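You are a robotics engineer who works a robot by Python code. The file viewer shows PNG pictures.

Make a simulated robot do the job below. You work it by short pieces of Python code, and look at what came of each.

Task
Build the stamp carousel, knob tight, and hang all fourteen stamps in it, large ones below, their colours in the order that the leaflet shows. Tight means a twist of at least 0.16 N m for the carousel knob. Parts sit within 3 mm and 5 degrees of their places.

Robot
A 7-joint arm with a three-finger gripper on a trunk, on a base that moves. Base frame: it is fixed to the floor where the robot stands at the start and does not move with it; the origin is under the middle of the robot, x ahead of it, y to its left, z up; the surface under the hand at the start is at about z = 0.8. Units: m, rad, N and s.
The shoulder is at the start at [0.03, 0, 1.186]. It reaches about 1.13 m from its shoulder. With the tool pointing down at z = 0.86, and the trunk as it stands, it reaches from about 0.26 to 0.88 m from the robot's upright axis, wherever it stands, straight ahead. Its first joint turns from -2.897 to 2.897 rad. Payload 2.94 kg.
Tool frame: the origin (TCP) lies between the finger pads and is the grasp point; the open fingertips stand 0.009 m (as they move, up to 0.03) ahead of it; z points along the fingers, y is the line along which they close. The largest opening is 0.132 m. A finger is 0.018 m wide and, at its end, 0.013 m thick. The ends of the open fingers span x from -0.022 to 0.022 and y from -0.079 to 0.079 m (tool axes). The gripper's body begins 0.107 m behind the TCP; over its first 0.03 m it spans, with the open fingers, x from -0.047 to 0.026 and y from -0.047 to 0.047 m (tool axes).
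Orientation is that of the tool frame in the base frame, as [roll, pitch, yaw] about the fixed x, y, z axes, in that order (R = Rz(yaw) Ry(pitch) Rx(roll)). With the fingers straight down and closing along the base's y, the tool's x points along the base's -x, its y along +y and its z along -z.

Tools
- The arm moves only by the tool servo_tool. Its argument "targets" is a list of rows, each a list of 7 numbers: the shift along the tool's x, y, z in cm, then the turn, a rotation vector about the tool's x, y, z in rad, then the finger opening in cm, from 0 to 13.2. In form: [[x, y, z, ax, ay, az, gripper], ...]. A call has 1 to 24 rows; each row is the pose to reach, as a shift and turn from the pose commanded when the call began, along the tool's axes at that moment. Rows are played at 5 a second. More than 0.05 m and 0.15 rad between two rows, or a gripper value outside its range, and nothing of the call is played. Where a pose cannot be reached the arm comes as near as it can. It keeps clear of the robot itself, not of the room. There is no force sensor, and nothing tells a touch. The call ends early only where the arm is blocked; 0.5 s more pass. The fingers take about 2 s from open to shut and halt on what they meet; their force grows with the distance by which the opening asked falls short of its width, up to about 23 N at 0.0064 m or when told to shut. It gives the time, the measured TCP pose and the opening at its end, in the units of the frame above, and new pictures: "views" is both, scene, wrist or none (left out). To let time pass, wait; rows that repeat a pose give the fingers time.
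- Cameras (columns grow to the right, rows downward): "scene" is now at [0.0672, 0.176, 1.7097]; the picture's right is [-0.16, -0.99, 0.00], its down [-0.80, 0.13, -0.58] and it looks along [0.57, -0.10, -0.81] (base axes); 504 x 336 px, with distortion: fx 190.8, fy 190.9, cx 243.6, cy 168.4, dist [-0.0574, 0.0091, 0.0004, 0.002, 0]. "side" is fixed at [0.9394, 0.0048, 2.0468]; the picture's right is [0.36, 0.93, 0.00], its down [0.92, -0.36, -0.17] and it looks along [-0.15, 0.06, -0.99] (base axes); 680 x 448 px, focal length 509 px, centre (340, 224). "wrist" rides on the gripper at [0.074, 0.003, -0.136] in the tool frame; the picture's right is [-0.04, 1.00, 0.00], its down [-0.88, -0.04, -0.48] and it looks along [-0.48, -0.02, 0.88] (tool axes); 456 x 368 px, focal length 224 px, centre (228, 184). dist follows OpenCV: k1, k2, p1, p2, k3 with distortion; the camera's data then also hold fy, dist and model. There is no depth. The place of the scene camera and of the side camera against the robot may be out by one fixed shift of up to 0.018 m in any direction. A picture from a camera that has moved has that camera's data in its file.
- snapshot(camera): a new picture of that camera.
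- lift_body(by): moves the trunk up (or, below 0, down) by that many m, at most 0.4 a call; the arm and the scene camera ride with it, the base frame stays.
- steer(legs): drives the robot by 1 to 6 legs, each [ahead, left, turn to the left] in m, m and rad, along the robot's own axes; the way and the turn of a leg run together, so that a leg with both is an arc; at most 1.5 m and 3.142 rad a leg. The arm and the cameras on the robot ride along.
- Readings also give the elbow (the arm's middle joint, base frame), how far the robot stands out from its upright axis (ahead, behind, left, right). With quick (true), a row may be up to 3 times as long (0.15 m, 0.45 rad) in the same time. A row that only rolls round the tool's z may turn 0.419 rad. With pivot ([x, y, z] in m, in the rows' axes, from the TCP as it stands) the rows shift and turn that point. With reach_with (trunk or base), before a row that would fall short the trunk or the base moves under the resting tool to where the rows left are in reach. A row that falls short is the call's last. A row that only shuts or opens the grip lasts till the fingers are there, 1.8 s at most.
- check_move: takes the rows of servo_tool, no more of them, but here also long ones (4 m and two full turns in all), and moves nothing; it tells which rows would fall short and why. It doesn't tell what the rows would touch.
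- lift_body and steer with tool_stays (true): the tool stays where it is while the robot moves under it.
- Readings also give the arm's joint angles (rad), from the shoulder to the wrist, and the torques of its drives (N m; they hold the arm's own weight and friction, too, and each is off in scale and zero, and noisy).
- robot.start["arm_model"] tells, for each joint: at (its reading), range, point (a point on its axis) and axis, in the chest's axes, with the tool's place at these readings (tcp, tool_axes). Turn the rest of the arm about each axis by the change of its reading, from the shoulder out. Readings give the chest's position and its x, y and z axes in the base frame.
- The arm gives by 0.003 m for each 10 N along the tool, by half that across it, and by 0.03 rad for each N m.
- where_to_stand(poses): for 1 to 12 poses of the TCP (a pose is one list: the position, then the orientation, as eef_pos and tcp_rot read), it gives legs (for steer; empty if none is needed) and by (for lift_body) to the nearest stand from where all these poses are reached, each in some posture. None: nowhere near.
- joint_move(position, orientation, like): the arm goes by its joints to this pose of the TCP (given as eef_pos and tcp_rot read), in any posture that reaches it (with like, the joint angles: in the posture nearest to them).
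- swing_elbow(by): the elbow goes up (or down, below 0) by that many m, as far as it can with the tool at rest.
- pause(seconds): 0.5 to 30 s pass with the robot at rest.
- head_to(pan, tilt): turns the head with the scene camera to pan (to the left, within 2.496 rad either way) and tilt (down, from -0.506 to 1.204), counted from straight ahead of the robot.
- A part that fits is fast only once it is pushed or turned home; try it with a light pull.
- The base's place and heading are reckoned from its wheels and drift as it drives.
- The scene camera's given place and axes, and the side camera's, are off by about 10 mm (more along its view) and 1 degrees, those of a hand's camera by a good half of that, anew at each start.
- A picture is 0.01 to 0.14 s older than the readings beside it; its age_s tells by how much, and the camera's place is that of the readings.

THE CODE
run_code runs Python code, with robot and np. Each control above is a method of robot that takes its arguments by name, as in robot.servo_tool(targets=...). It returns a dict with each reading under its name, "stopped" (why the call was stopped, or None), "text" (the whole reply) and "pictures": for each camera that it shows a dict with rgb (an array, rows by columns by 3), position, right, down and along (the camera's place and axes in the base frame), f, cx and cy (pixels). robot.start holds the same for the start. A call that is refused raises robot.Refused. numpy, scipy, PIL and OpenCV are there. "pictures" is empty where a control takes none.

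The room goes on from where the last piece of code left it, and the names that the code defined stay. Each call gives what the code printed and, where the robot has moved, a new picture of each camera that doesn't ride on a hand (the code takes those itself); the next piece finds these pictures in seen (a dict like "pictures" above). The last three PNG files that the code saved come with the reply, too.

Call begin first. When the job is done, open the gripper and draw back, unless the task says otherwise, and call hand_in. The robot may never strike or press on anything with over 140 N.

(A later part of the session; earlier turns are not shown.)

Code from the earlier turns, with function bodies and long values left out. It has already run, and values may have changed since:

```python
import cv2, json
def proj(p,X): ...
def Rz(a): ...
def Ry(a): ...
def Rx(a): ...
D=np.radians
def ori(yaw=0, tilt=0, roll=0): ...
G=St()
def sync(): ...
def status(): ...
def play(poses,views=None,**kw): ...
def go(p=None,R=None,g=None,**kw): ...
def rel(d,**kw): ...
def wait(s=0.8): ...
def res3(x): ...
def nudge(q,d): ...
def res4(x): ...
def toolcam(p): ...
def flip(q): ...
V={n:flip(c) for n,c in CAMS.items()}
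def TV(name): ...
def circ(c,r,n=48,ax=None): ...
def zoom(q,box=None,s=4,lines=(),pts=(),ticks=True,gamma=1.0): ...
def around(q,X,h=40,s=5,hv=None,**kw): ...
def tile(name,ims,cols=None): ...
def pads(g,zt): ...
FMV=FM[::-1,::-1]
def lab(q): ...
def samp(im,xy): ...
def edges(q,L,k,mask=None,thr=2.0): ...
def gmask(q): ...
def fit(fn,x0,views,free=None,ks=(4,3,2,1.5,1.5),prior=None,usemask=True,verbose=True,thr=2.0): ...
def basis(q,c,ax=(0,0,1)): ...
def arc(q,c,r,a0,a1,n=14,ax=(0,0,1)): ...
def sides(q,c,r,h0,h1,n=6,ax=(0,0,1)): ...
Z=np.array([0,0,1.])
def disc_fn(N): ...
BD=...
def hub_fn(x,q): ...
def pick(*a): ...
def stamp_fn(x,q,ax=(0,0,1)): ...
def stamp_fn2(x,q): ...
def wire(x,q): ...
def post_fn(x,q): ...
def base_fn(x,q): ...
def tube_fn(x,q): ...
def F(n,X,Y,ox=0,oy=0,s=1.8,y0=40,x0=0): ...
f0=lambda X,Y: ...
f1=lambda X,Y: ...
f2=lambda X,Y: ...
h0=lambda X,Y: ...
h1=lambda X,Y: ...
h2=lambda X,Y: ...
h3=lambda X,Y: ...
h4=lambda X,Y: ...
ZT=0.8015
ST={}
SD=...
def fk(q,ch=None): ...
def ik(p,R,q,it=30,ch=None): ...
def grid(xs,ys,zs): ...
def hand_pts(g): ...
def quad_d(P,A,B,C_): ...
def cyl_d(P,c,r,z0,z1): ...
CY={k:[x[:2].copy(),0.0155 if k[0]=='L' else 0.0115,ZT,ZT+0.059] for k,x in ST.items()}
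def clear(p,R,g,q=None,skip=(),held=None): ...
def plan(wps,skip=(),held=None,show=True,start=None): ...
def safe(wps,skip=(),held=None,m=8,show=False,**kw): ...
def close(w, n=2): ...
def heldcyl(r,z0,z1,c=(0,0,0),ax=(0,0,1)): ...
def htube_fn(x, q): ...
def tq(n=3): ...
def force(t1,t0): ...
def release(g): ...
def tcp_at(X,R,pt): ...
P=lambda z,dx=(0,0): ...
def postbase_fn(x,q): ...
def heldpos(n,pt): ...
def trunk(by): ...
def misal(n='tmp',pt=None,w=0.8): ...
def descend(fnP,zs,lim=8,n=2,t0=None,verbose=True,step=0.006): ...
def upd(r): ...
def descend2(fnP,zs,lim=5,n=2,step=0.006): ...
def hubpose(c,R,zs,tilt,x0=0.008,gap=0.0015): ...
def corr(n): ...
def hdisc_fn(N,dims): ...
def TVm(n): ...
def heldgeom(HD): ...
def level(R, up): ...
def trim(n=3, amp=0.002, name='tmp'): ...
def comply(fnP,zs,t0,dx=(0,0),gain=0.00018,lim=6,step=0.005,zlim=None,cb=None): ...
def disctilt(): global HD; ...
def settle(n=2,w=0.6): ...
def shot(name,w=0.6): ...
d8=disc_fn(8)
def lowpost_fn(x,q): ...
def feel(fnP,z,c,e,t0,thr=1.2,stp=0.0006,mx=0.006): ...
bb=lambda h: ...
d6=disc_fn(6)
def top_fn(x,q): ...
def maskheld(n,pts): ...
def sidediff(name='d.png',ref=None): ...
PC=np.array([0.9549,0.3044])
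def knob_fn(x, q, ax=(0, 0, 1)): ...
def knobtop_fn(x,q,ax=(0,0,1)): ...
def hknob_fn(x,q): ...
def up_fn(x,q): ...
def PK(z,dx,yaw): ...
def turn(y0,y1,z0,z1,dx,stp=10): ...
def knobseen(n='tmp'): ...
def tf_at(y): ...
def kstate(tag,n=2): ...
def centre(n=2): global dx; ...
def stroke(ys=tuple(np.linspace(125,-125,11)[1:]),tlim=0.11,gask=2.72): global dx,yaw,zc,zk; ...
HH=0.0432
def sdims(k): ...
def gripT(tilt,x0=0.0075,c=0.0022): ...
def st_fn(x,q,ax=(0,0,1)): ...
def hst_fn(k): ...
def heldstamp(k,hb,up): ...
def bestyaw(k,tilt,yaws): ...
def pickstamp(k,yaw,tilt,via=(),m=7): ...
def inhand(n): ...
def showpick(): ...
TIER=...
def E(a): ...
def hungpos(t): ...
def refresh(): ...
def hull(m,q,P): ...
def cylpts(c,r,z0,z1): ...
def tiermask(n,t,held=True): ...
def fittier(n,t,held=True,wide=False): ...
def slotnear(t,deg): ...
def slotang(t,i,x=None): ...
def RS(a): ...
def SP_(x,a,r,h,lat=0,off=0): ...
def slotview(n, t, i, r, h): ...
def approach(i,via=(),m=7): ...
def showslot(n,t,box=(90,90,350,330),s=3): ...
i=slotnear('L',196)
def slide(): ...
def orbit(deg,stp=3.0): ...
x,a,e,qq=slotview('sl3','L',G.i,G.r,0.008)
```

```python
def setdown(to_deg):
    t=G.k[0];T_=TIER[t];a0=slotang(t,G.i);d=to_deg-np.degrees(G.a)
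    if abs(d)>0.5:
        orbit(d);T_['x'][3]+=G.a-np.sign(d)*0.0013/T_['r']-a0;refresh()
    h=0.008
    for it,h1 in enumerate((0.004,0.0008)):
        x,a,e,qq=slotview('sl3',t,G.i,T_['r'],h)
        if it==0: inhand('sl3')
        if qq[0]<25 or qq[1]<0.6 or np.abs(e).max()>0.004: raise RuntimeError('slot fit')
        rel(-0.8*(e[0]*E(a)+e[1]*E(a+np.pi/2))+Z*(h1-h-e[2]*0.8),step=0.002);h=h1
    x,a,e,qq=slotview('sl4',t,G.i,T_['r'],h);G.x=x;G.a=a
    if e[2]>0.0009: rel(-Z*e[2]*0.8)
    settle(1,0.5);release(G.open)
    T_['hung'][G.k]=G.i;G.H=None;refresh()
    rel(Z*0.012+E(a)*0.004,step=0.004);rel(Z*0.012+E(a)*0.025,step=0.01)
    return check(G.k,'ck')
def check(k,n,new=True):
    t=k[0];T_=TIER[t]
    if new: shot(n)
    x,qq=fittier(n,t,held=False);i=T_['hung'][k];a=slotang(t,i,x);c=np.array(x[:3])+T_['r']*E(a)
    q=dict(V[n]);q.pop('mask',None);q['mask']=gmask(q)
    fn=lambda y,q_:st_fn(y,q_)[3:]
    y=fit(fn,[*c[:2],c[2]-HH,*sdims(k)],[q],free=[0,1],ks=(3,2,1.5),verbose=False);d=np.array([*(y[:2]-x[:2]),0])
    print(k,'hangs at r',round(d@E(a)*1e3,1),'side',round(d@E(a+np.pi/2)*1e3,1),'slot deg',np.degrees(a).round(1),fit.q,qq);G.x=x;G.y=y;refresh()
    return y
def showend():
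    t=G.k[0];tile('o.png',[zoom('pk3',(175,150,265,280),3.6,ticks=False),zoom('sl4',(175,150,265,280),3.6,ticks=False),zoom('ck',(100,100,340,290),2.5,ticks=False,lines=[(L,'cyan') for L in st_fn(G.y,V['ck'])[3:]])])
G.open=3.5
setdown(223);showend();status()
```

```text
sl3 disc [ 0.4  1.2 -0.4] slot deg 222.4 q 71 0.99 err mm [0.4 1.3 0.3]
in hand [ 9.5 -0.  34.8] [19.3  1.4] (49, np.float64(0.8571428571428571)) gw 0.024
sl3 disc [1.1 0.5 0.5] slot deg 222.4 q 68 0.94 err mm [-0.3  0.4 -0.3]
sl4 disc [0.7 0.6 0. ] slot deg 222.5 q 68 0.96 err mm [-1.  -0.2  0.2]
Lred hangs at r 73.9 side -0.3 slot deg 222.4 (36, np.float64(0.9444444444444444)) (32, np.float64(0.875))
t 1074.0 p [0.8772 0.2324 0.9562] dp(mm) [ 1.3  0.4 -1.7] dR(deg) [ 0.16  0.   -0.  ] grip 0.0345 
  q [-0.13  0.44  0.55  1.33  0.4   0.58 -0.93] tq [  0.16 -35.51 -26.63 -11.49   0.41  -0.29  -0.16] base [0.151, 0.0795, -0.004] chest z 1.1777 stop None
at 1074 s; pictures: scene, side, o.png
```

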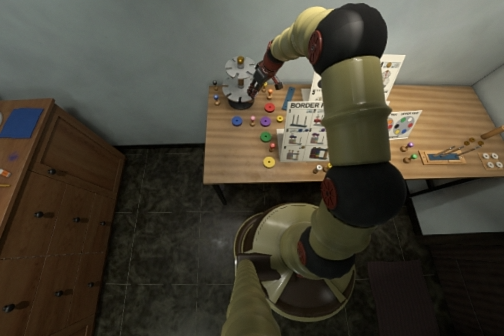

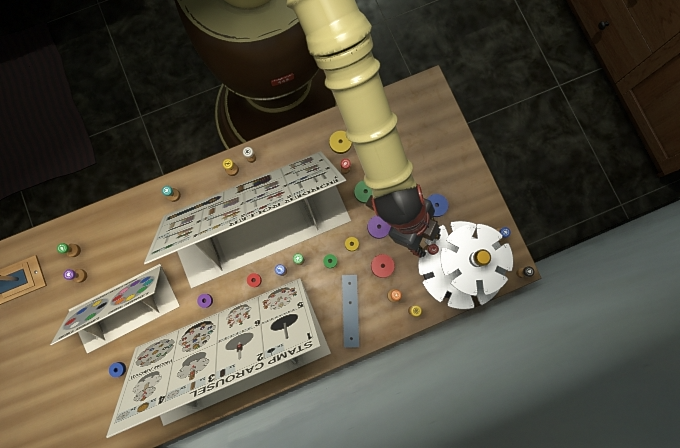

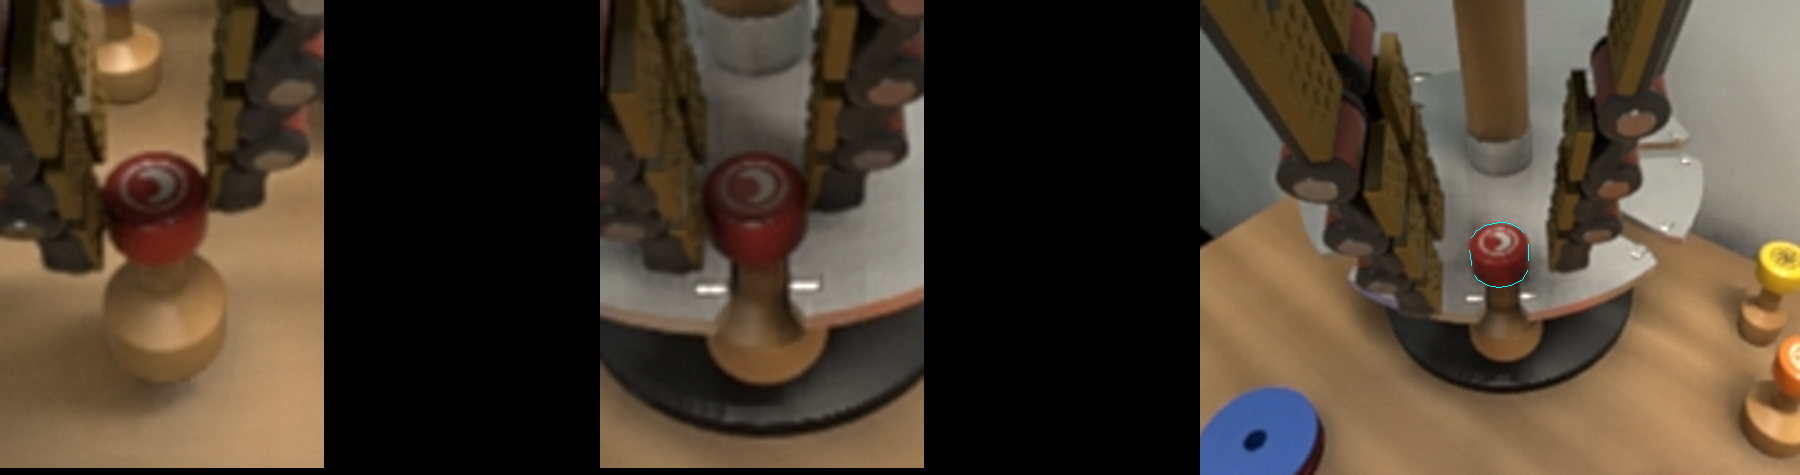

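```python
IRED=TIER['L']['hung']['Lred'];ORD={'L':['red','orange','yellow','green','teal','blue','purple','pink'],'S':['red','white','green','black','yellow','blue']}
def slotof(k): return ({'L':IRED,'S':globals().get('JRED')}[k[0]]+ORD[k[0]].index(k[1:]))%TIER[k[0]]['N']
def hang(via=(),to=223,m=7):
    approach(slotof(G.k),via=via,m=m);slide();setdown(to);showend()
pickstamp('Lpink',20,20,via=[(G.p+[-0.03,-0.0,0.02],None)])
hang(via=[(G.p+Z*0.045,None)]);status()
```

```text
clear mm [(20.7, ('cam', 'BR')), (27.3, ('fing', 'Lpink')), (31.1, ('fing', 'hLred')), (34.8, ('fing', 'updisc')), (37.8, ('fing', 'lowdisc'))] ikerr 0.0002 q [-0.24  0.29  0.63  1.63  0.16  0.24 -0.25]
Lpink at [0.7877 0.2415] moved mm [0.6 0.5] (51, np.float64(0.9411764705882353)) (52, np.float64(0.8846153846153846)) corr [-2.4 -0.4  1.3]
in tool err mm [-0.5 -1.5 -0.3]
  again [ 0.  -0.   0.1]
in hand [10.1  0.1 35.8] [20.1 -0.7] (51, np.float64(0.7843137254901961)) gw 0.0235
clear mm [(13.4, ('held', 'lowdisc')), (20.2, ('fing', 'lowdisc')), (33.0, ('held', 'ringpurple')), (43.6, ('held', 'ringblue')), (50.7, ('body', 'BR'))] ikerr 0.0 q [-0.4   0.41  0.57  1.43 -0.38  0.44  0.77]
sl0 disc [ 0.3 -0.   1.1] slot deg 177.8 q 24 0.96 err mm [-0.8 -2.3 -2.7]
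in hand [10.4 -0.4 35.8] [21.3 -0.2] (49, np.float64(0.7346938775510204)) gw 0.0235
sl1 disc [0.8 0.  0.1] slot deg 178.0 q 26 0.92 err mm [-0.2 -0.7  1.2]
sl1 disc [0.7 0.  0.1] slot deg 178.0 q 25 0.96 err mm [-0.2 -0.6  1.1]
sl1 disc [ 1.4 -0.1 -0. ] slot deg 177.7 q 28 0.96 err mm [ 0.1  1.1 -0.4]
sl1 disc [ 0.8 -0.  -0. ] slot deg 177.8 q 28 0.93 err mm [-0.1  0.1 -0.5]
clear mm [(9.9, ('fing', 'updisc')), (20.0, ('fing', 'hLred')), (33.5, ('fing', 'lowhub')), (34.0, ('fing', 'light')), (38.8, ('body', 'updisc'))] ikerr 0.0001 q [-0.37  0.49  0.53  1.33 -0.33  0.46  0.68]
F mouth [ 0.8 -0.1 -1.2] F end [ 0.9  0.2 -2.1]
in hand [10.2  0.2 35.8] [21.6 -0. ] (45, np.float64(0.9111111111111111)) gw 0.0235
sl3 disc [1.1 0.9 0.7] slot deg 222.8 q 61 0.95 err mm [ 0.8  0.8 -0.5]
in hand [10.2  0.1 35.8] [21.6  0. ] (46, np.float64(0.8695652173913043)) gw 0.0235
sl3 disc [ 0.7  0.7 -0.1] slot deg 222.7 q 58 0.95 err mm [ 0.7 -0.3  1.1]
sl4 disc [0.5 1.2 0.1] slot deg 222.8 q 57 0.91 err mm [-0.3  0.5  0.3]
Lpink hangs at r 74.8 side 0.6 slot deg 223.3 (31, np.float64(0.7741935483870968)) (28, np.float64(0.9642857142857143))
t 1122.5 p [0.8779 0.2335 0.957 ] dp(mm) [ 1.9  2.2 -1.5] dR(deg) [0.44 0.19 0.17] grip 0.0348 
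  q [-0.13  0.43  0.56  1.36  0.44  0.53 -0.98] tq [  0.22 -34.73 -26.75 -11.09   0.33  -0.31  -0.11] base [0.151, 0.0795, -0.004] chest z 1.176 stop None
at 1123 s; pictures: scene, side, o.png
```

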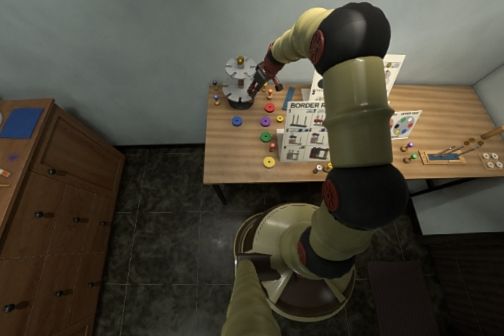

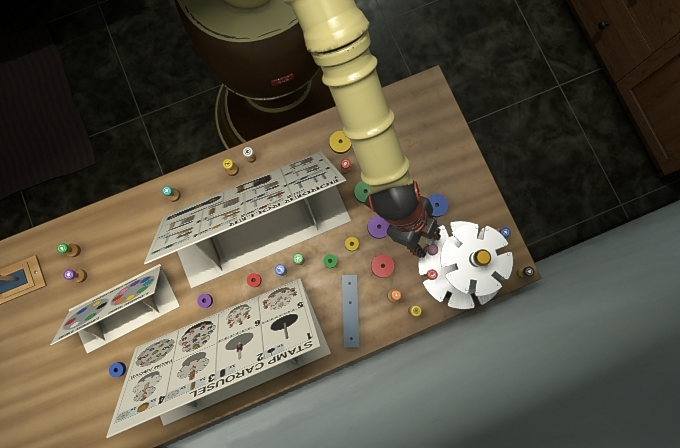

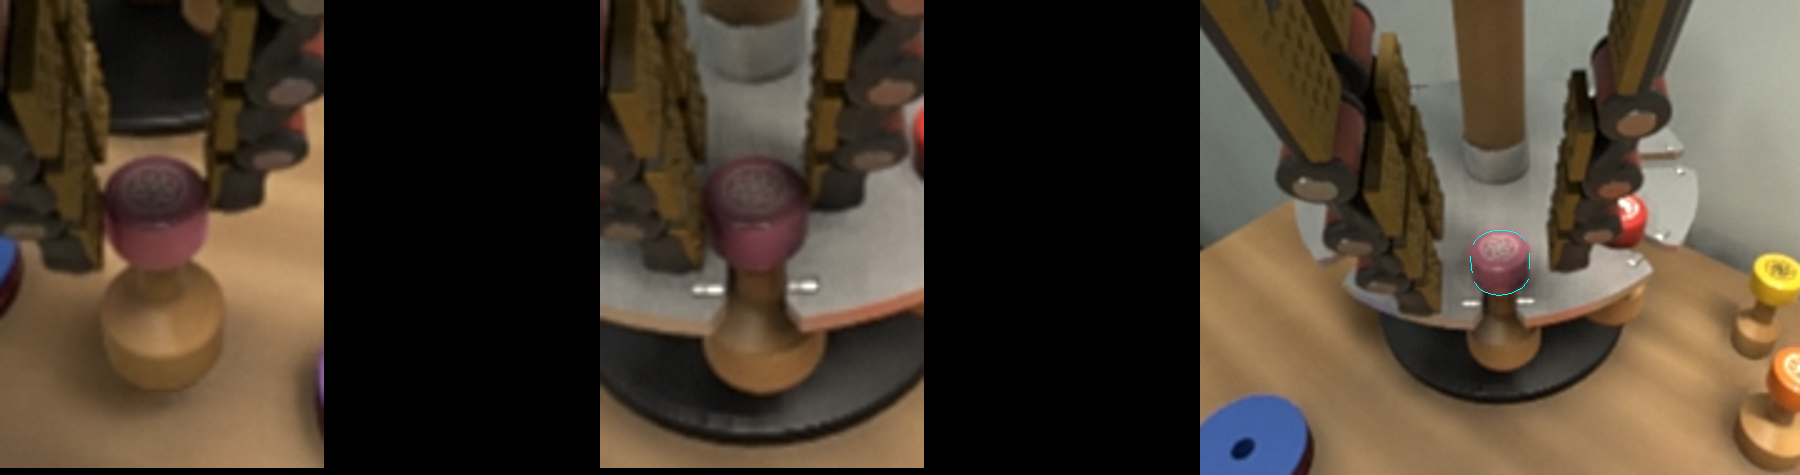

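```python
import inspect
def approach(i,via=(),m=7):
    t=G.k[0];T_=TIER[t];a=slotang(t,i);G.lev=True;r0=T_['R']+0.024;G.i=i
    p,R=SP_(T_['x'],a,r0,0.008)
    safe([*via,(p+E(a)*0.02+Z*0.04,R),(p,R)],held=G.H,show=True,m=m,step=0.035,astep=0.11)
    x,a,e,qq=slotview('sl0',t,i,r0,0.008);inhand('sl0')
    if qq[0]<14 or qq[1]<0.6 or np.abs(e).max()>0.009: raise RuntimeError('slot fit')
    r1=T_['R']+0.010
    p,R=SP_(x,a,r1,0.008,off=corr('sl0'));go(p,R,step=0.006,astep=0.03)
    for it in range(4):
        x,a,e,qq=slotview('sl1',t,i,r1,0.008)
        if qq[0]<16 or qq[1]<0.6 or np.abs(e).max()>0.005: raise RuntimeError('slot fit')
        if (abs(e[1])<0.0007 and abs(e[2])<0.0015) or it==3: break
        rel(-0.8*(e[1]*E(a+np.pi/2)+e[2]*Z))
    G.a=a;G.x=x;G.e=e;G.r=r1+e[0]
bestyaw('Lpurple',20,[-90,-60,-30,0])
OUT=lambda:[(G.p+E(G.a)*0.02+Z*0.03,None),([0.80,0.29,1.05],ori(10,20)),([0.72,0.26,1.18],ori(0,20))]
plan(OUT()+[([0.60,-0.1,1.19],ori(-30,10)),([0.60,-0.48,1.15],ori(-40,15))])
```

```text
Lpurple (-90, 14, ('fing', 'Lgreen'), np.float64(0.0), array([-0.4,  0.6,  1. ]))
Lpurple (-60, 18, ('fing', 'Lgreen'), np.float64(0.0), array([-0.1,  0.4,  0.2]))
Lpurple (-30, 35, ('fing', 'Lgreen'), np.float64(0.0), array([ 0.3,  0.5, -0.7]))
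Lpurple (0, 30, ('fing', 'Lgreen'), np.float64(0.0), array([ 0.5,  0.7, -1.4]))
clear mm [(31.5, ('cam', 'BR')), (33.0, ('fing', 'updisc')), (36.8, ('fing', 'hLpink')), (41.7, ('fing', 'lowdisc')), (91.8, ('fing', 'light'))] ikerr 0.0002 q [ 0.96  0.32  0.33  1.35  0.09  0.89 -0.31]
at 1123 s; pictures: none, as the robot has not moved
```

```python
pickstamp('Lpurple',-30,20,via=OUT()+[([0.60,-0.1,1.19],ori(-30,10)),([0.60,-0.48,1.15],ori(-30,15))])
BACK=lambda:[([0.60,-0.1,1.20],ori(-20,15)),([0.72,0.28,1.18],ori(0,20)),([0.78,0.31,1.05],ori(0,20))]
hang(via=[(G.p+Z*0.06,None),([0.60,-0.50,1.16],None)]+BACK());status()
```

```text
clear mm [(27.3, ('fing', 'Lpurple')), (31.5, ('cam', 'BR')), (33.0, ('fing', 'updisc')), (36.8, ('fing', 'hLpink')), (41.7, ('fing', 'lowdisc'))] ikerr 0.0002 q [ 0.98  0.68  0.43  1.17  0.29  0.56 -0.68]
Lpurple at [ 0.6552 -0.5452] moved mm [1.5 1.1] (54, np.float64(0.9074074074074074)) (53, np.float64(0.8301886792452831)) corr [-3.2 -2.   6.4]
in tool err mm [ 0.2 -0.1 -0.1]
in hand [10.1  0.  35.6] [21.9 -0.2] (52, np.float64(0.9038461538461539)) gw 0.0238
clear mm [(13.4, ('held', 'lowdisc')), (20.5, ('fing', 'lowdisc')), (32.2, ('held', 'Lgreen')), (43.6, ('held', 'ringblue')), (49.9, ('fing', 'Lgreen'))] ikerr 0.0002 q [-0.41  0.4   0.61  1.43 -0.44  0.4   0.82]
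sl0 disc [ 0.9 -0.7  0.1] slot deg 178.0 q 26 0.85 err mm [ 0.1 -0.7 -1.4]
in hand [10.2  0.2 35.5] [21.6  0.3] (52, np.float64(0.75)) gw 0.0238
sl1 disc [ 1.3 -0.   0. ] slot deg 179.0 q 22 0.86 err mm [-1.  -1.7 -0.5]
sl1 disc [ 0.6 -0.1 -0. ] slot deg 179.4 q 17 0.94 err mm [-1.1 -1.4  0.7]
sl1 disc [ 1.  -0.1  0.3] slot deg 178.0 q 25 0.84 err mm [-0.   2.1 -0. ]
sl1 disc [2.  0.8 0. ] slot deg 178.2 q 22 0.95 err mm [-0.2  0.2 -0. ]
clear mm [(9.7, ('fing', 'updisc')), (19.3, ('fing', 'hLpink')), (32.9, ('fing', 'lowhub')), (33.4, ('fing', 'light')), (38.7, ('body', 'updisc'))] ikerr 0.0001 q [-0.36  0.48  0.55  1.33 -0.32  0.44  0.66]
F mouth [ 0.3 -0.  -1.4] F end [ 0.7 -0.1 -1.8]
in hand [10.2  0.1 35.6] [21.7  0.2] (44, np.float64(0.8636363636363636)) gw 0.0238
sl3 disc [0.7 0.3 0.2] slot deg 223.6 q 46 0.87 err mm [-0.4  1.1  0.6]
in hand [10.2  0.1 35.6] [21.8  0. ] (49, np.float64(0.8367346938775511)) gw 0.0238
sl3 disc [ 0.4  1.1 -0. ] slot deg 223.5 q 43 0.93 err mm [ 0.5  0.6 -0.6]
sl4 disc [0.8 1.2 0. ] slot deg 223.4 q 42 0.88 err mm [-0.4  0.1  0.2]
Lpurple hangs at r 75.7 side -0.8 slot deg 224.0 (35, np.float64(0.9428571428571428)) (26, np.float64(0.9615384615384616))
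t 1185.6 p [0.8767 0.2297 0.9583] dp(mm) [ 0.7 -0.1 -0.3] dR(deg) [0.03 0.06 0.05] grip 0.0348 
  q [-0.13  0.41  0.59  1.34  0.46  0.52 -0.99] tq [  0.16 -34.57 -26.38 -11.53   0.41  -0.25  -0.12] base [0.151, 0.0795, -0.004] chest z 1.1822 stop None
at 1186 s; pictures: scene, side, o.png
```

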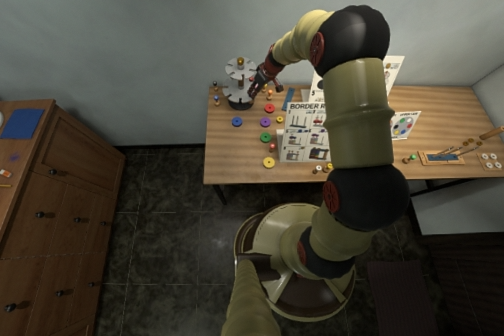

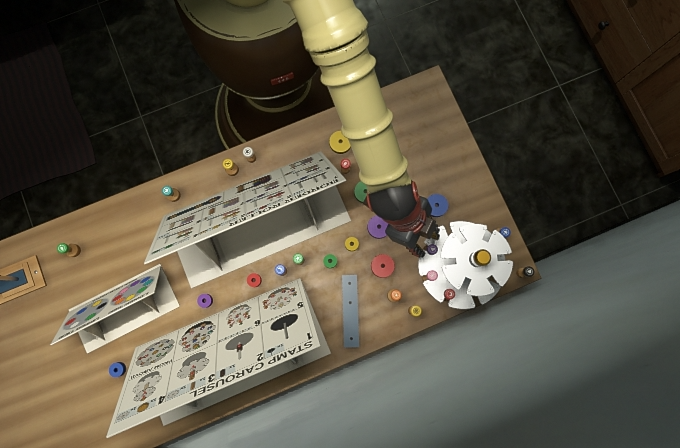

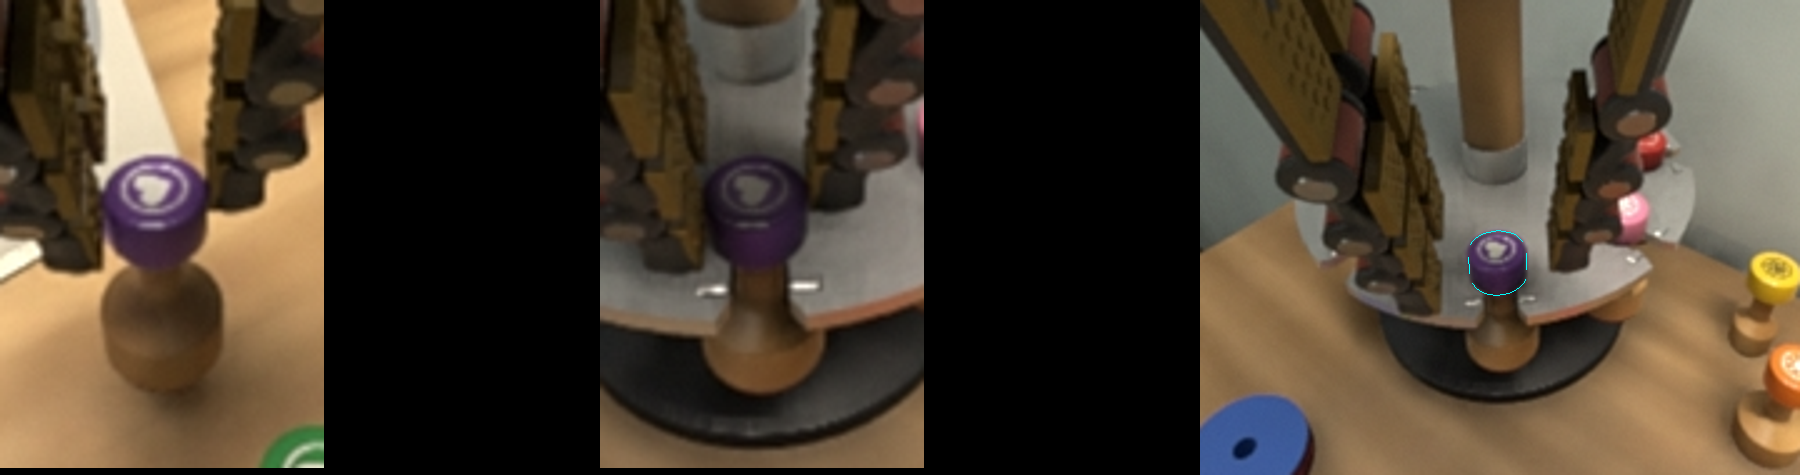

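```python
def gmask(q):
    if 'mask' in q: return q['mask']
    g=q.get('gw',0.132)
    if g>0.125: return FMV
    m=np.zeros((368,456),np.uint8);m[:72]=1;tq_=flip(toolcam(dict(rgb=m)))
    for sgn,hw in((1,0.022),(-1,0.009)):
        for (za,ya0,ya1,zb,yb0,yb1) in [(0.029,g/2,g/2+.013,0.01,g/2,g/2+.015),(0.015,g/2,g/2+.019,-0.05,g/2,g/2+.022),(-0.04,g/2+.002,g/2+.021,-0.11,0.025,0.047)]:
            P_=[[x,sgn*y,z] for x in(-hw,hw) for z,ys in((za,(ya0,ya1)),(zb,(yb0,yb1))) for y in ys]
            cv2.fillConvexPoly(m,cv2.convexHull(proj(tq_,np.array(P_)).round().astype(np.int32)),1)
    q['mask']=m>0;return q['mask']
def disc_fn2(N):
    def fn(x,q):
        c=np.array(x[:3]);o=[]
        for i in range(N):
            a=x[3]+i*2*np.pi/N;e=E(a);t=E(a+np.pi/2)
            rr=np.linspace(x[5]+0.002,x[4]-0.006,10)[:,None]
            o+=[c+rr*e+x[6]*t,c+rr*e-x[6]*t,c+x[5]*e+np.linspace(-.004,.004,5)[:,None]*t]
            b=a+np.linspace(0.011/x[4],2*np.pi/N-0.011/x[4],10);o.append(c+x[4]*np.stack([np.cos(b),np.sin(b),0*b],1))
        return o
    return fn
TIER['L']['fn']=disc_fn2(8);TIER['S']['fn']=disc_fn2(6)
G.H=heldstamp('Lpurple',G.hb,G.up);sv=TIER['L']['x'].copy();hs=TIER['L']['hung'].pop('Lpurple');ims=[]
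for n in('sl0','sl1'):
    TIER['L']['x'][3]=sv[3]-D(45.7);x,qq=fittier(n,'L');print(x[:3],np.degrees(slotang('L',hs,x)),qq)
    q=dict(V[n]);q['rgb']=np.where(q['mask'][...,None],q['rgb']//2+np.array([60,0,0],np.uint8),q['rgb']);G.x=x
    ims.append(zoom(q,(110,90,330,270),3.5,lines=[(L,'cyan') for L in TIER['L']['fn'](x,q)]))
TIER['L']['x']=sv;TIER['L']['hung']['Lpurple']=hs;G.H=None;refresh();tile('o.png',ims)
bestyaw('Lblue',20,[-110,-90,-70,-50,-30])
```

```text
[0.9557 0.3037 0.8958] 178.0168086261976 (43, np.float64(0.8837209302325582))
[0.9569 0.3054 0.8958] 177.6944937394382 (38, np.float64(0.8157894736842105))
Lblue (-110, 1, ('fing', 'lowdisc'), np.float64(0.028), array([-0.2,  1.8,  2.4]))
Lblue (-90, 8, ('fing', 'lowdisc'), np.float64(0.002), array([-0.3,  1.6,  2.1]))
Lblue (-70, 16, ('fing', 'lowdisc'), np.float64(0.0), array([-0.4,  1.3,  1.9]))
Lblue (-50, 15, ('fing', 'lowdisc'), np.float64(0.0), array([-0.4,  1. ,  1.6]))
Lblue (-30, 8, ('fing', 'lowdisc'), np.float64(0.0), array([-0.4,  0.8,  1.3]))
at 1186 s; pictures: o.png
```

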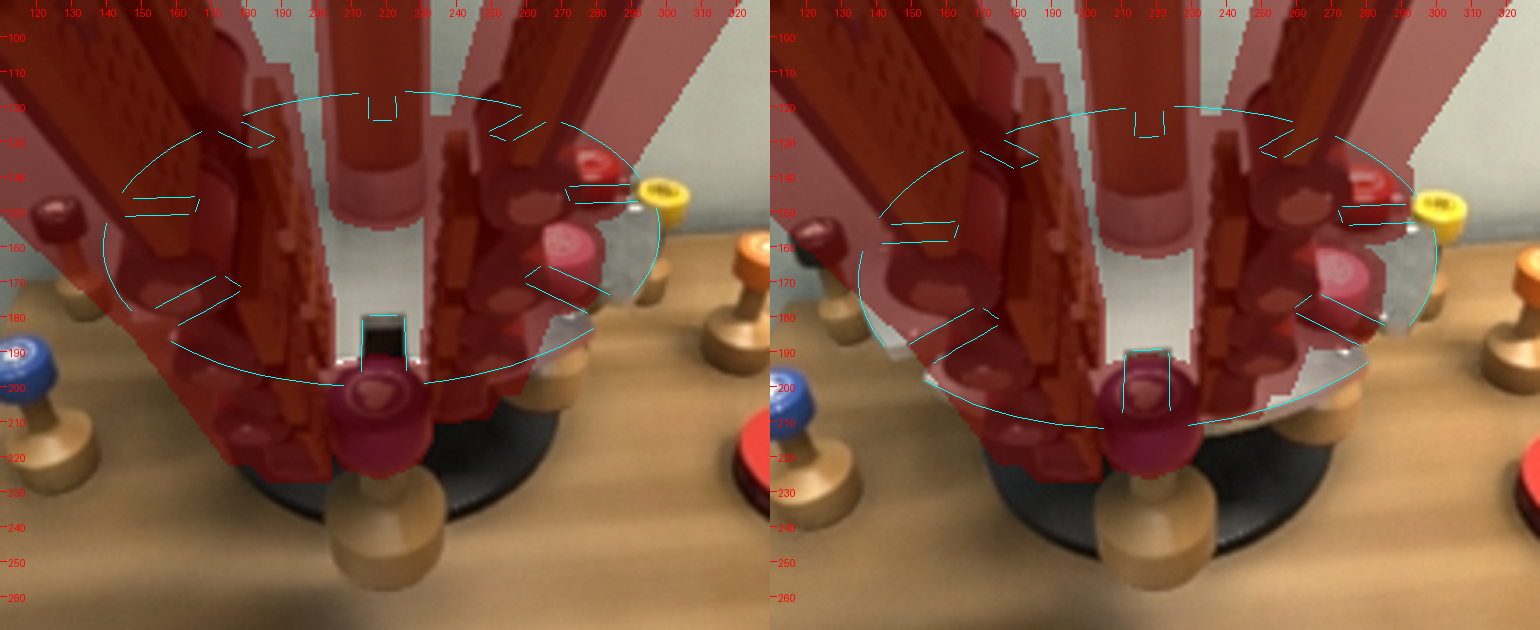

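```python
def withhub(f): return lambda x,q:f(x,q)+[arc(q,x[:3],0.016,-45,45,10)]
TIER['L']['fn']=withhub(disc_fn2(8));TIER['S']['fn']=withhub(disc_fn2(6))
def tiermask(n,t,held=True):
    q=V[n];q.pop('mask',None);m=gmask(q).astype(np.uint8).copy()
    if held and G.H is not None: hull(m,TV(n),G.H[len(G.H)//2:])
    if t=='L':
        hull(m,q,cylpts(PC,0.016,0.905,1.016));hull(m,q,cylpts(PC,0.074,1.015,1.022))
    else: hull(m,q,cylpts(PC,0.016,1.030,1.068))
    for tt in ('LS' if t=='L' else 'S'):
        for k,p in hungpos(tt).items(): hull(m,q,cylpts(p,0.013,p[2]-(0.044 if tt!=t else 0.001),p[2]+0.016))
    q['mask']=cv2.dilate(m,np.ones((2,2),np.uint8))>0
def approach(i,via=(),m=7):
    t=G.k[0];T_=TIER[t];a=slotang(t,i);G.lev=True;r0=T_['R']+0.026;G.i=i
    p,R=SP_(T_['x'],a,r0,0.008)
    safe([*via,(p+E(a)*0.02+Z*0.04,R),(p,R)],held=G.H,show=True,m=m,step=0.035,astep=0.11)
    x,a,e,qq=slotview('sl0',t,i,r0,0.008);inhand('sl0')
    if qq[0]<20 or qq[1]<0.6 or np.abs(e).max()>0.009: raise RuntimeError('slot fit')
    r1=T_['R']+0.020
    p,R=SP_(x,a,r1,0.008,off=corr('sl0'));go(p,R,step=0.006,astep=0.03)
    for it in range(4):
        x,a,e,qq=slotview('sl1',t,i,r1,0.008)
        if qq[0]<20 or qq[1]<0.6 or np.abs(e).max()>0.005: raise RuntimeError('slot fit')
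        if (abs(e[1])<0.0007 and abs(e[2])<0.0015) or it==3: break
        rel(-0.8*(e[1]*E(a+np.pi/2)+e[2]*Z))
    G.a=a;G.x=x;G.e=e;G.r=r1+e[0]
def slide():
    t=G.k[0];T_=TIER[t];t0=tq(2);G.t0=t0
    d=G.r-(T_['r']+0.0007);d1=G.r-(T_['R']-0.004)
    plan([(G.p-E(G.a)*d,None)],skip=['lowdisc'] if t=='L' else ['updisc'])
    rel(-E(G.a)*d1,step=0.003);f=force(tq(1),t0)
    if np.linalg.norm(f[:2])>2.5: raise RuntimeError('force at mouth %s'%f)
    shot('slm',0);hp=G.h.copy();inhand('slm')
    if abs(G.h[3]-hp[3])>D(5): raise RuntimeError('stamp pushed')
    rel(-E(G.a)*(d-d1),step=0.003);f2=force(tq(2),t0);print('F mouth',f.round(1),'F end',f2.round(1))
    G.c=np.array(G.x[:3])+corr('sl1');G.r=T_['r']+0.0007
pickstamp('Lblue',-60,20,via=[(G.p+E(G.a)*0.03+Z*0.03,None),([0.80,0.33,1.0],ori(0,20)),([0.84,0.45,0.99],ori(-45,20))])
hang(via=[(G.p+Z*0.03+[-0.005,0.012,0],None),([0.87,0.47,0.97],None),([0.80,0.40,0.98],ori(-30,20))]);status()
```

```text
clear mm [(18.9, ('fing', 'lowdisc')), (20.2, ('cam', 'BR')), (27.3, ('fing', 'Lblue')), (36.8, ('fing', 'updisc')), (38.4, ('fing', 'hLpurple'))] ikerr 0.0001 q [-0.57  1.08  0.24  0.66 -0.38  1.2   1.76]
Lblue at [0.9221 0.4381] moved mm [ 0.9 -0.3] (49, np.float64(0.8163265306122449)) (47, np.float64(0.8723404255319149)) corr [-1.1 -1.4  1.9]
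in tool err mm [-1.1 -1.4  1.5]
  again [ 0.6 -0.2 -0.5]
in hand [11.1 -0.  35.1] [20.3 -0.9] (53, np.float64(0.8301886792452831)) gw 0.0241
clear mm [(15.3, ('held', 'lowdisc')), (17.4, ('fing', 'lowdisc')), (43.6, ('held', 'ringblue')), (51.7, ('fing', 'hLpurple')), (52.5, ('held', 'base'))] ikerr 0.0002 q [-0.39  0.4   0.59  1.44 -0.38  0.42  0.73]
sl0 disc [ 1.7 -1.   0.1] slot deg 178.5 q 56 0.89 err mm [-0.6 -1.  -1.1]
in hand [11.4  0.1 35.2] [20.8 -0.6] (48, np.float64(0.7708333333333334)) gw 0.0241
sl1 disc [ 0.1 -0.  -0.1] slot deg 179.1 q 52 0.88 err mm [-1.4 -0.1 -0.6]
clear mm [(9.5, ('fing', 'updisc')), (20.7, ('fing', 'hLpurple')), (33.5, ('fing', 'lowhub')), (34.2, ('fing', 'light')), (39.2, ('body', 'updisc'))] ikerr 0.0002 q [-0.36  0.5   0.53  1.33 -0.32  0.47  0.66]
in hand [11.7  0.  35.2] [20.4 -0.2] (52, np.float64(0.7115384615384616)) gw 0.0241
F mouth [ 0.3  0.2 -1. ] F end [ 0.7  0.1 -2.4]
sl3 disc [ 0.3  0.5 -0. ] slot deg 221.7 q 87 0.89 err mm [ 0.7  1.  -0.2]
in hand [11.6  0.1 35.2] [20.4 -0.4] (47, np.float64(0.9361702127659575)) gw 0.0241
sl3 disc [0.5 0.9 0.5] slot deg 221.7 q 83 0.93 err mm [-0.   0.2 -0.1]
sl4 disc [1.2 1.  0. ] slot deg 221.5 q 77 0.91 err mm [ 0.7 -0.2  0.5]
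Lblue hangs at r 74.9 side -0.6 slot deg 221.9 (36, np.float64(1.0)) (48, np.float64(0.9166666666666666))
t 1231.3 p [0.8734 0.2351 0.9582] dp(mm) [-0.9  1.8 -0.7] dR(deg) [0.16 0.2  0.04] grip 0.0349 
  q [-0.14  0.43  0.57  1.37  0.42  0.5  -0.94] tq [  0.38 -34.76 -26.39 -10.81   0.31  -0.35  -0.1 ] base [0.151, 0.0795, -0.004] chest z 1.1881 stop None
at 1231 s; pictures: scene, side, o.png
```

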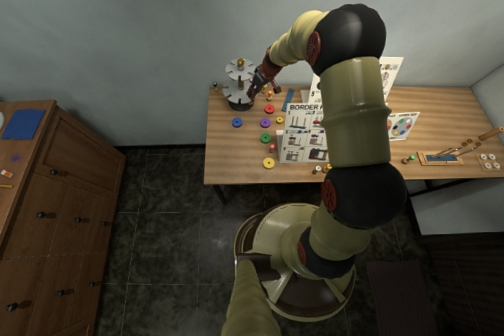

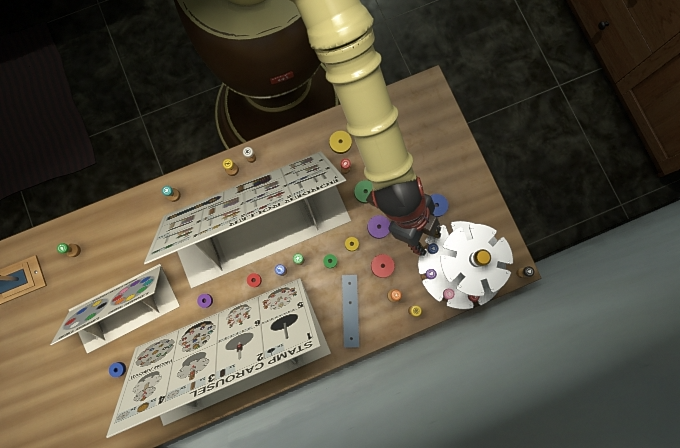

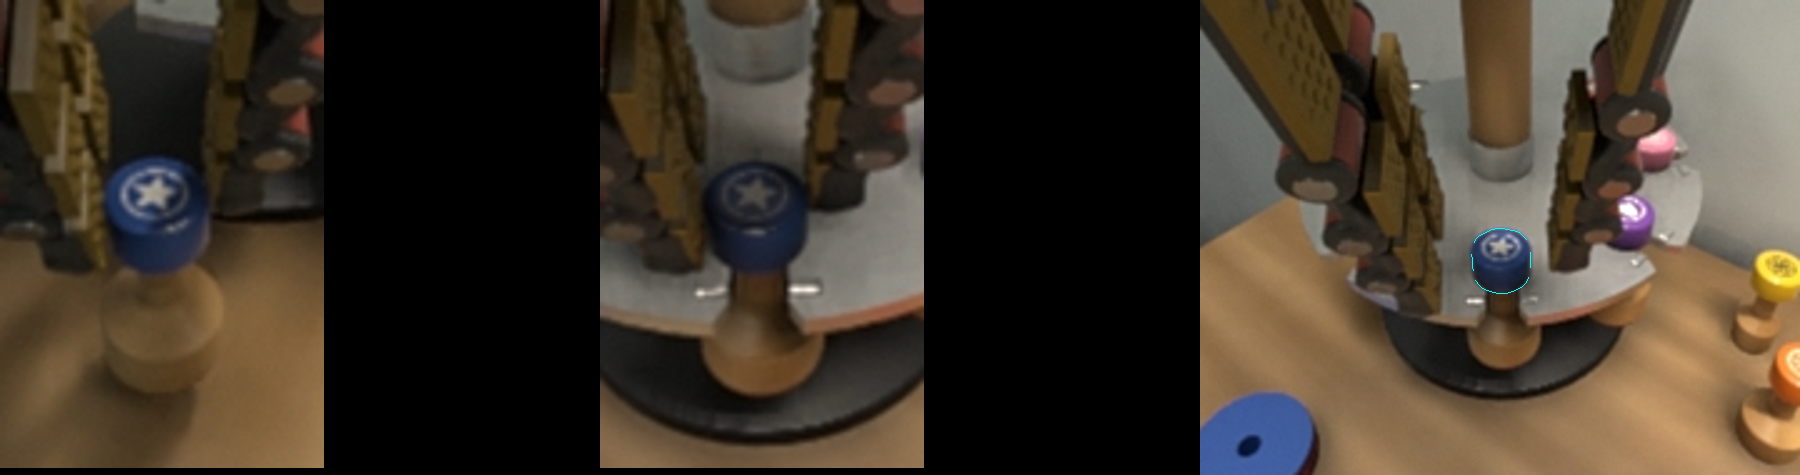

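```python
bestyaw('Lteal',20,[-90,-20,0,20,40]);bestyaw('Lyellow',20,[-90,0,20,40,60]);bestyaw('Lorange',20,[30,50,70,90])
OUT=lambda:[(G.p+E(G.a)*0.02+Z*0.03,None),([0.81,0.29,1.03],ori(10,20)),([0.72,0.28,1.18],ori(0,20))]
R=ori(10,20);pg=tcp_at([*ST['Lteal'][:2],ZT+HH],R,gripT(20))
plan(OUT()+[([0.58,0.0,1.19],ori(10,15)),([0.54,-0.27,1.15],R),(pg+Z*0.02,R,3.8)])
```

```text
Lteal (-90, 25, ('fing', 'BR'), np.float64(0.0), array([-0.9,  0.4,  1.8]))
Lteal (-20, 28, ('fing', 'BR'), np.float64(0.0), array([ 0.9,  0.2, -1.3]))
Lteal (0, 36, ('fing', 'BR'), np.float64(0.0), array([ 0.9,  0.3, -1.8]))
Lteal (20, 37, ('fing', 'BR'), np.float64(0.0), array([ 0.8,  0.5, -2. ]))
Lteal (40, 31, ('fing', 'BR'), np.float64(0.0), array([ 0.7,  0.6, -2.2]))
Lyellow (-90, 29, ('fing', 'BR'), np.float64(0.0), array([-0.9,  0.4,  2.1]))
Lyellow (0, 8, ('fing', 'Swhite'), np.float64(0.0), array([ 0.9,  0.3, -1.5]))
Lyellow (20, 12, ('fing', 'Swhite'), np.float64(0.0), array([ 1. ,  0.4, -2. ]))
Lyellow (40, 6, ('fing', 'Swhite'), np.float64(0.0), array([ 0.9,  0.5, -2.3]))
Lyellow (60, 4, ('fing', 'Swhite'), np.float64(0.0), array([ 0.7,  0.5, -2.4]))
Lorange (30, 17, ('fing', 'lowdisc'), np.float64(0.0), array([ 0.3,  0.5, -0.8]))
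Lorange (50, 18, ('fing', 'lowdisc'), np.float64(0.0), array([ 0.4,  0.7, -1.2]))
Lorange (70, 17, ('fing', 'Syellow'), np.float64(0.0), array([ 0.5,  0.8, -1.5]))
Lorange (90, 11, ('fing', 'Syellow'), np.float64(0.0), array([ 0.4,  1. , -1.8]))
clear mm [(9.8, ('fing', 'Lteal')), (32.8, ('fing', 'updisc')), (34.0, ('cam', 'BR')), (37.0, ('fing', 'hLblue')), (42.1, ('fing', 'lowdisc'))] ikerr 0.0001 q [ 0.94  0.12  0.85  1.71  0.82  0.44 -1.86]
at 1231 s; pictures: none, as the robot has not moved
```

```python
pickstamp('Lteal',10,20,via=OUT()+[([0.58,0.0,1.19],ori(10,15)),([0.54,-0.27,1.15],ori(10,20))])
hang(via=[(G.p+Z*0.06,None),([0.54,-0.26,1.16],None),([0.60,0.0,1.20],ori(5,15))]+BACK()[1:]);status()
```

```text
clear mm [(27.3, ('fing', 'Lteal')), (32.8, ('fing', 'updisc')), (34.0, ('cam', 'BR')), (37.0, ('fing', 'hLblue')), (42.1, ('fing', 'lowdisc'))] ikerr 0.0001 q [ 0.94  0.1   0.81  1.74  0.78  0.46 -1.81]
Lteal at [ 0.5459 -0.2731] moved mm [1.7 0.1] (54, np.float64(0.7962962962962963)) (52, np.float64(0.8269230769230769)) corr [-4.8 -0.6  3.8]
in tool err mm [-0.1 -0.2 -0.1]
in hand [ 9.  -0.1 35.5] [22.3  0.4] (52, np.float64(0.7692307692307693)) gw 0.0235
clear mm [(15.3, ('held', 'lowdisc')), (21.3, ('fing', 'lowdisc')), (40.7, ('held', 'BR')), (43.6, ('held', 'ringblue')), (48.7, ('fing', 'BRrib1'))] ikerr 0.0 q [-0.41  0.4   0.61  1.43 -0.46  0.38  0.87]
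sl0 disc [ 1.6 -0.3  0. ] slot deg 176.6 q 58 0.9 err mm [ 1.5 -2.5 -1.8]
in hand [11.1 -0.4 30.5] [20.   0.5] (51, np.float64(0.9607843137254902)) gw 0.0235
sl1 disc [ 0.4 -0.1 -0. ] slot deg 176.8 q 52 0.88 err mm [-2.   0.4 -0.1]
clear mm [(7.1, ('fing', 'updisc')), (17.6, ('fing', 'hLblue')), (29.4, ('body', 'updisc')), (29.8, ('fing', 'lowhub'))] ikerr 0.0002 q [-0.36  0.52  0.55  1.29 -0.29  0.47  0.66]
in hand [ 9.9  0.1 34.1] [20.6  0.1] (50, np.float64(0.88)) gw 0.0235
F mouth [ 0.5  0.1 -1.2] F end [-1.7  0.7 -3.4]
sl3 disc [ 0.9  1.2 -0.3] slot deg 223.5 q 83 0.94 err mm [-0.8  1.  -2.4]
in hand [ 9.3  0.  35.6] [22.   0.3] (51, np.float64(0.803921568627451)) gw 0.0235
sl3 disc [1.6 0.8 0.4] slot deg 223.3 q 84 0.89 err mm [-0.3  0.1 -1.5]
sl4 disc [1.3 1.3 0.1] slot deg 223.4 q 79 0.92 err mm [-0.5  0.1 -0.5]
Lteal hangs at r 74.2 side 0.4 slot deg 223.4 (34, np.float64(1.0)) (53, np.float64(0.9433962264150944))
t 1284.8 p [0.8787 0.2317 0.9575] dp(mm) [ 1.3  0.8 -0.6] dR(deg) [0.54 0.18 0.2 ] grip 0.0352 
  q [-0.13  0.45  0.59  1.31  0.42  0.55 -0.95] tq [ -0.02 -35.17 -26.71 -11.35   0.33  -0.28  -0.15] base [0.151, 0.0795, -0.004] chest z 1.1927 stop None
at 1285 s; pictures: scene, side, o.png
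```

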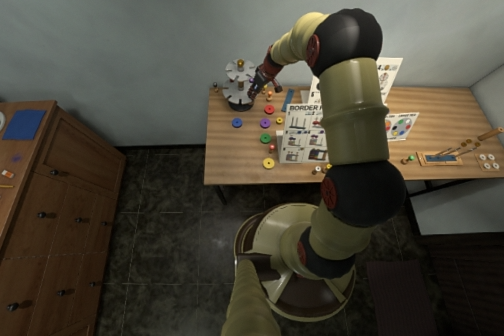

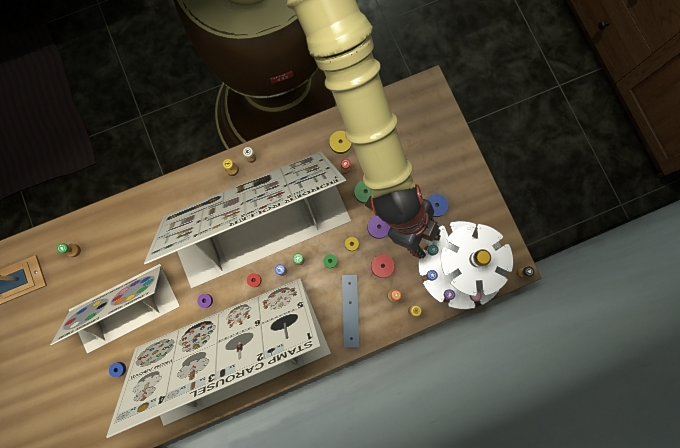

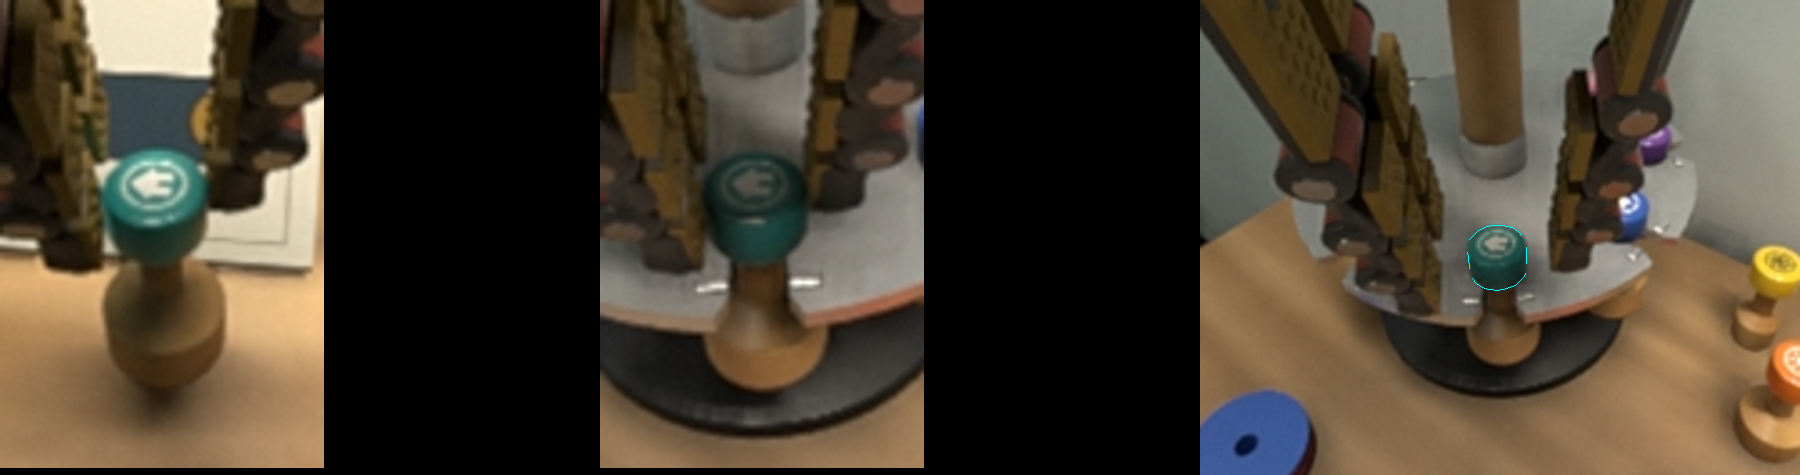

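```python
def inhand(n):
    fn=hst_fn(G.k);h=fit(fn,G.hs,[TV(n)],free=[0,1,3,4],usemask=False,ks=(3,2,1.5),prior=[.001,.001,.05,.05],verbose=False)
    print('in hand',(h[:3]*1e3).round(1),np.degrees(h[3:]).round(1),fit.q[0],round(fit.q[1],2),'gw',G.last['grip_width']);G.h=h
    if fit.q[1]<0.5 or G.last['grip_width']<0.021: raise RuntimeError('in hand fit')
    G.hb=h[:3].copy();G.up=Ry(h[3])@Rx(h[4])@-Z;G.H=heldstamp(G.k,G.hb,G.up)
pickstamp('Lgreen',-30,20,via=OUT()+[([0.60,-0.1,1.19],ori(-30,10)),([0.58,-0.50,1.15],ori(-30,15))])
hang(via=[(G.p+Z*0.06,None),([0.57,-0.50,1.16],None)]+BACK());status()
```

```text
clear mm [(27.3, ('fing', 'Lgreen')), (31.5, ('fing', 'updisc')), (34.6, ('cam', 'BR')), (36.0, ('fing', 'hLteal')), (41.2, ('fing', 'lowdisc'))] ikerr 0.0002 q [ 1.06  0.59  0.53  1.25  0.38  0.5  -0.84]
Lgreen at [ 0.5904 -0.5432] moved mm [ 1.8 -0.1] (53, np.float64(0.8490566037735849)) (54, np.float64(0.8703703703703703)) corr [-4.3 -0.9  7.1]
in tool err mm [ 0.7 -1.   1. ]
  again [-0.2  0.4  0.5]
in hand [ 9.4  0.1 36.2] [20.9  0.3] 51 0.9 gw 0.0232
clear mm [(15.3, ('held', 'lowdisc')), (21.4, ('fing', 'lowdisc')), (43.6, ('held', 'ringblue')), (52.2, ('held', 'BR')), (53.1, ('held', 'base'))] ikerr 0.0002 q [-0.4   0.4   0.63  1.41 -0.4   0.39  0.77]
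sl0 disc [ 0.5  0.3 -0.1] slot deg 178.7 q 56 0.96 err mm [-0.  -1.1 -1. ]
in hand [ 9.6 -0.  36.2] [21.4 -0.2] 53 0.72 gw 0.0232
sl1 disc [ 1.8 -0.1  1.6] slot deg 178.5 q 50 0.88 err mm [ 0.7 -0.5  0.6]
clear mm [(10.2, ('fing', 'updisc')), (20.7, ('fing', 'hLteal')), (33.5, ('fing', 'lowhub')), (34.0, ('fing', 'light')), (40.2, ('body', 'updisc'))] ikerr 0.0 q [-0.36  0.49  0.58  1.3  -0.33  0.44  0.66]
in hand [ 9.6  0.1 36.2] [21.3  0.3] 53 0.81 gw 0.0232
F mouth [ 0.1  0.2 -1.2] F end [ 0.3  0.2 -2.3]
sl3 disc [0.5 0.7 0.4] slot deg 223.0 q 86 0.95 err mm [-0.7  1.1 -0.4]
in hand [ 9.7  0.1 36.2] [21.2  0. ] 43 0.95 gw 0.0232
sl3 disc [1.4 1.  0.6] slot deg 222.8 q 78 0.92 err mm [ 0.3  0.2 -0.2]
sl4 disc [ 0.5  1.1 -0.1] slot deg 222.8 q 77 0.91 err mm [0.  0.2 0. ]
Lgreen hangs at r 75.0 side 0.5 slot deg 222.8 (36, np.float64(0.9722222222222222)) (49, np.float64(0.9387755102040817))
t 1342.9 p [0.8757 0.2338 0.9586] dp(mm) [ 0.9  3.4 -0.7] dR(deg) [ 0.04 -0.27 -0.06] grip 0.0343 
  q [-0.14  0.42  0.62  1.33  0.46  0.49 -1.  ] tq [  0.23 -34.71 -26.25 -11.16   0.32  -0.35  -0.13] base [0.151, 0.0795, -0.004] chest z 1.1981 stop None
at 1343 s; pictures: scene, side, o.png
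```

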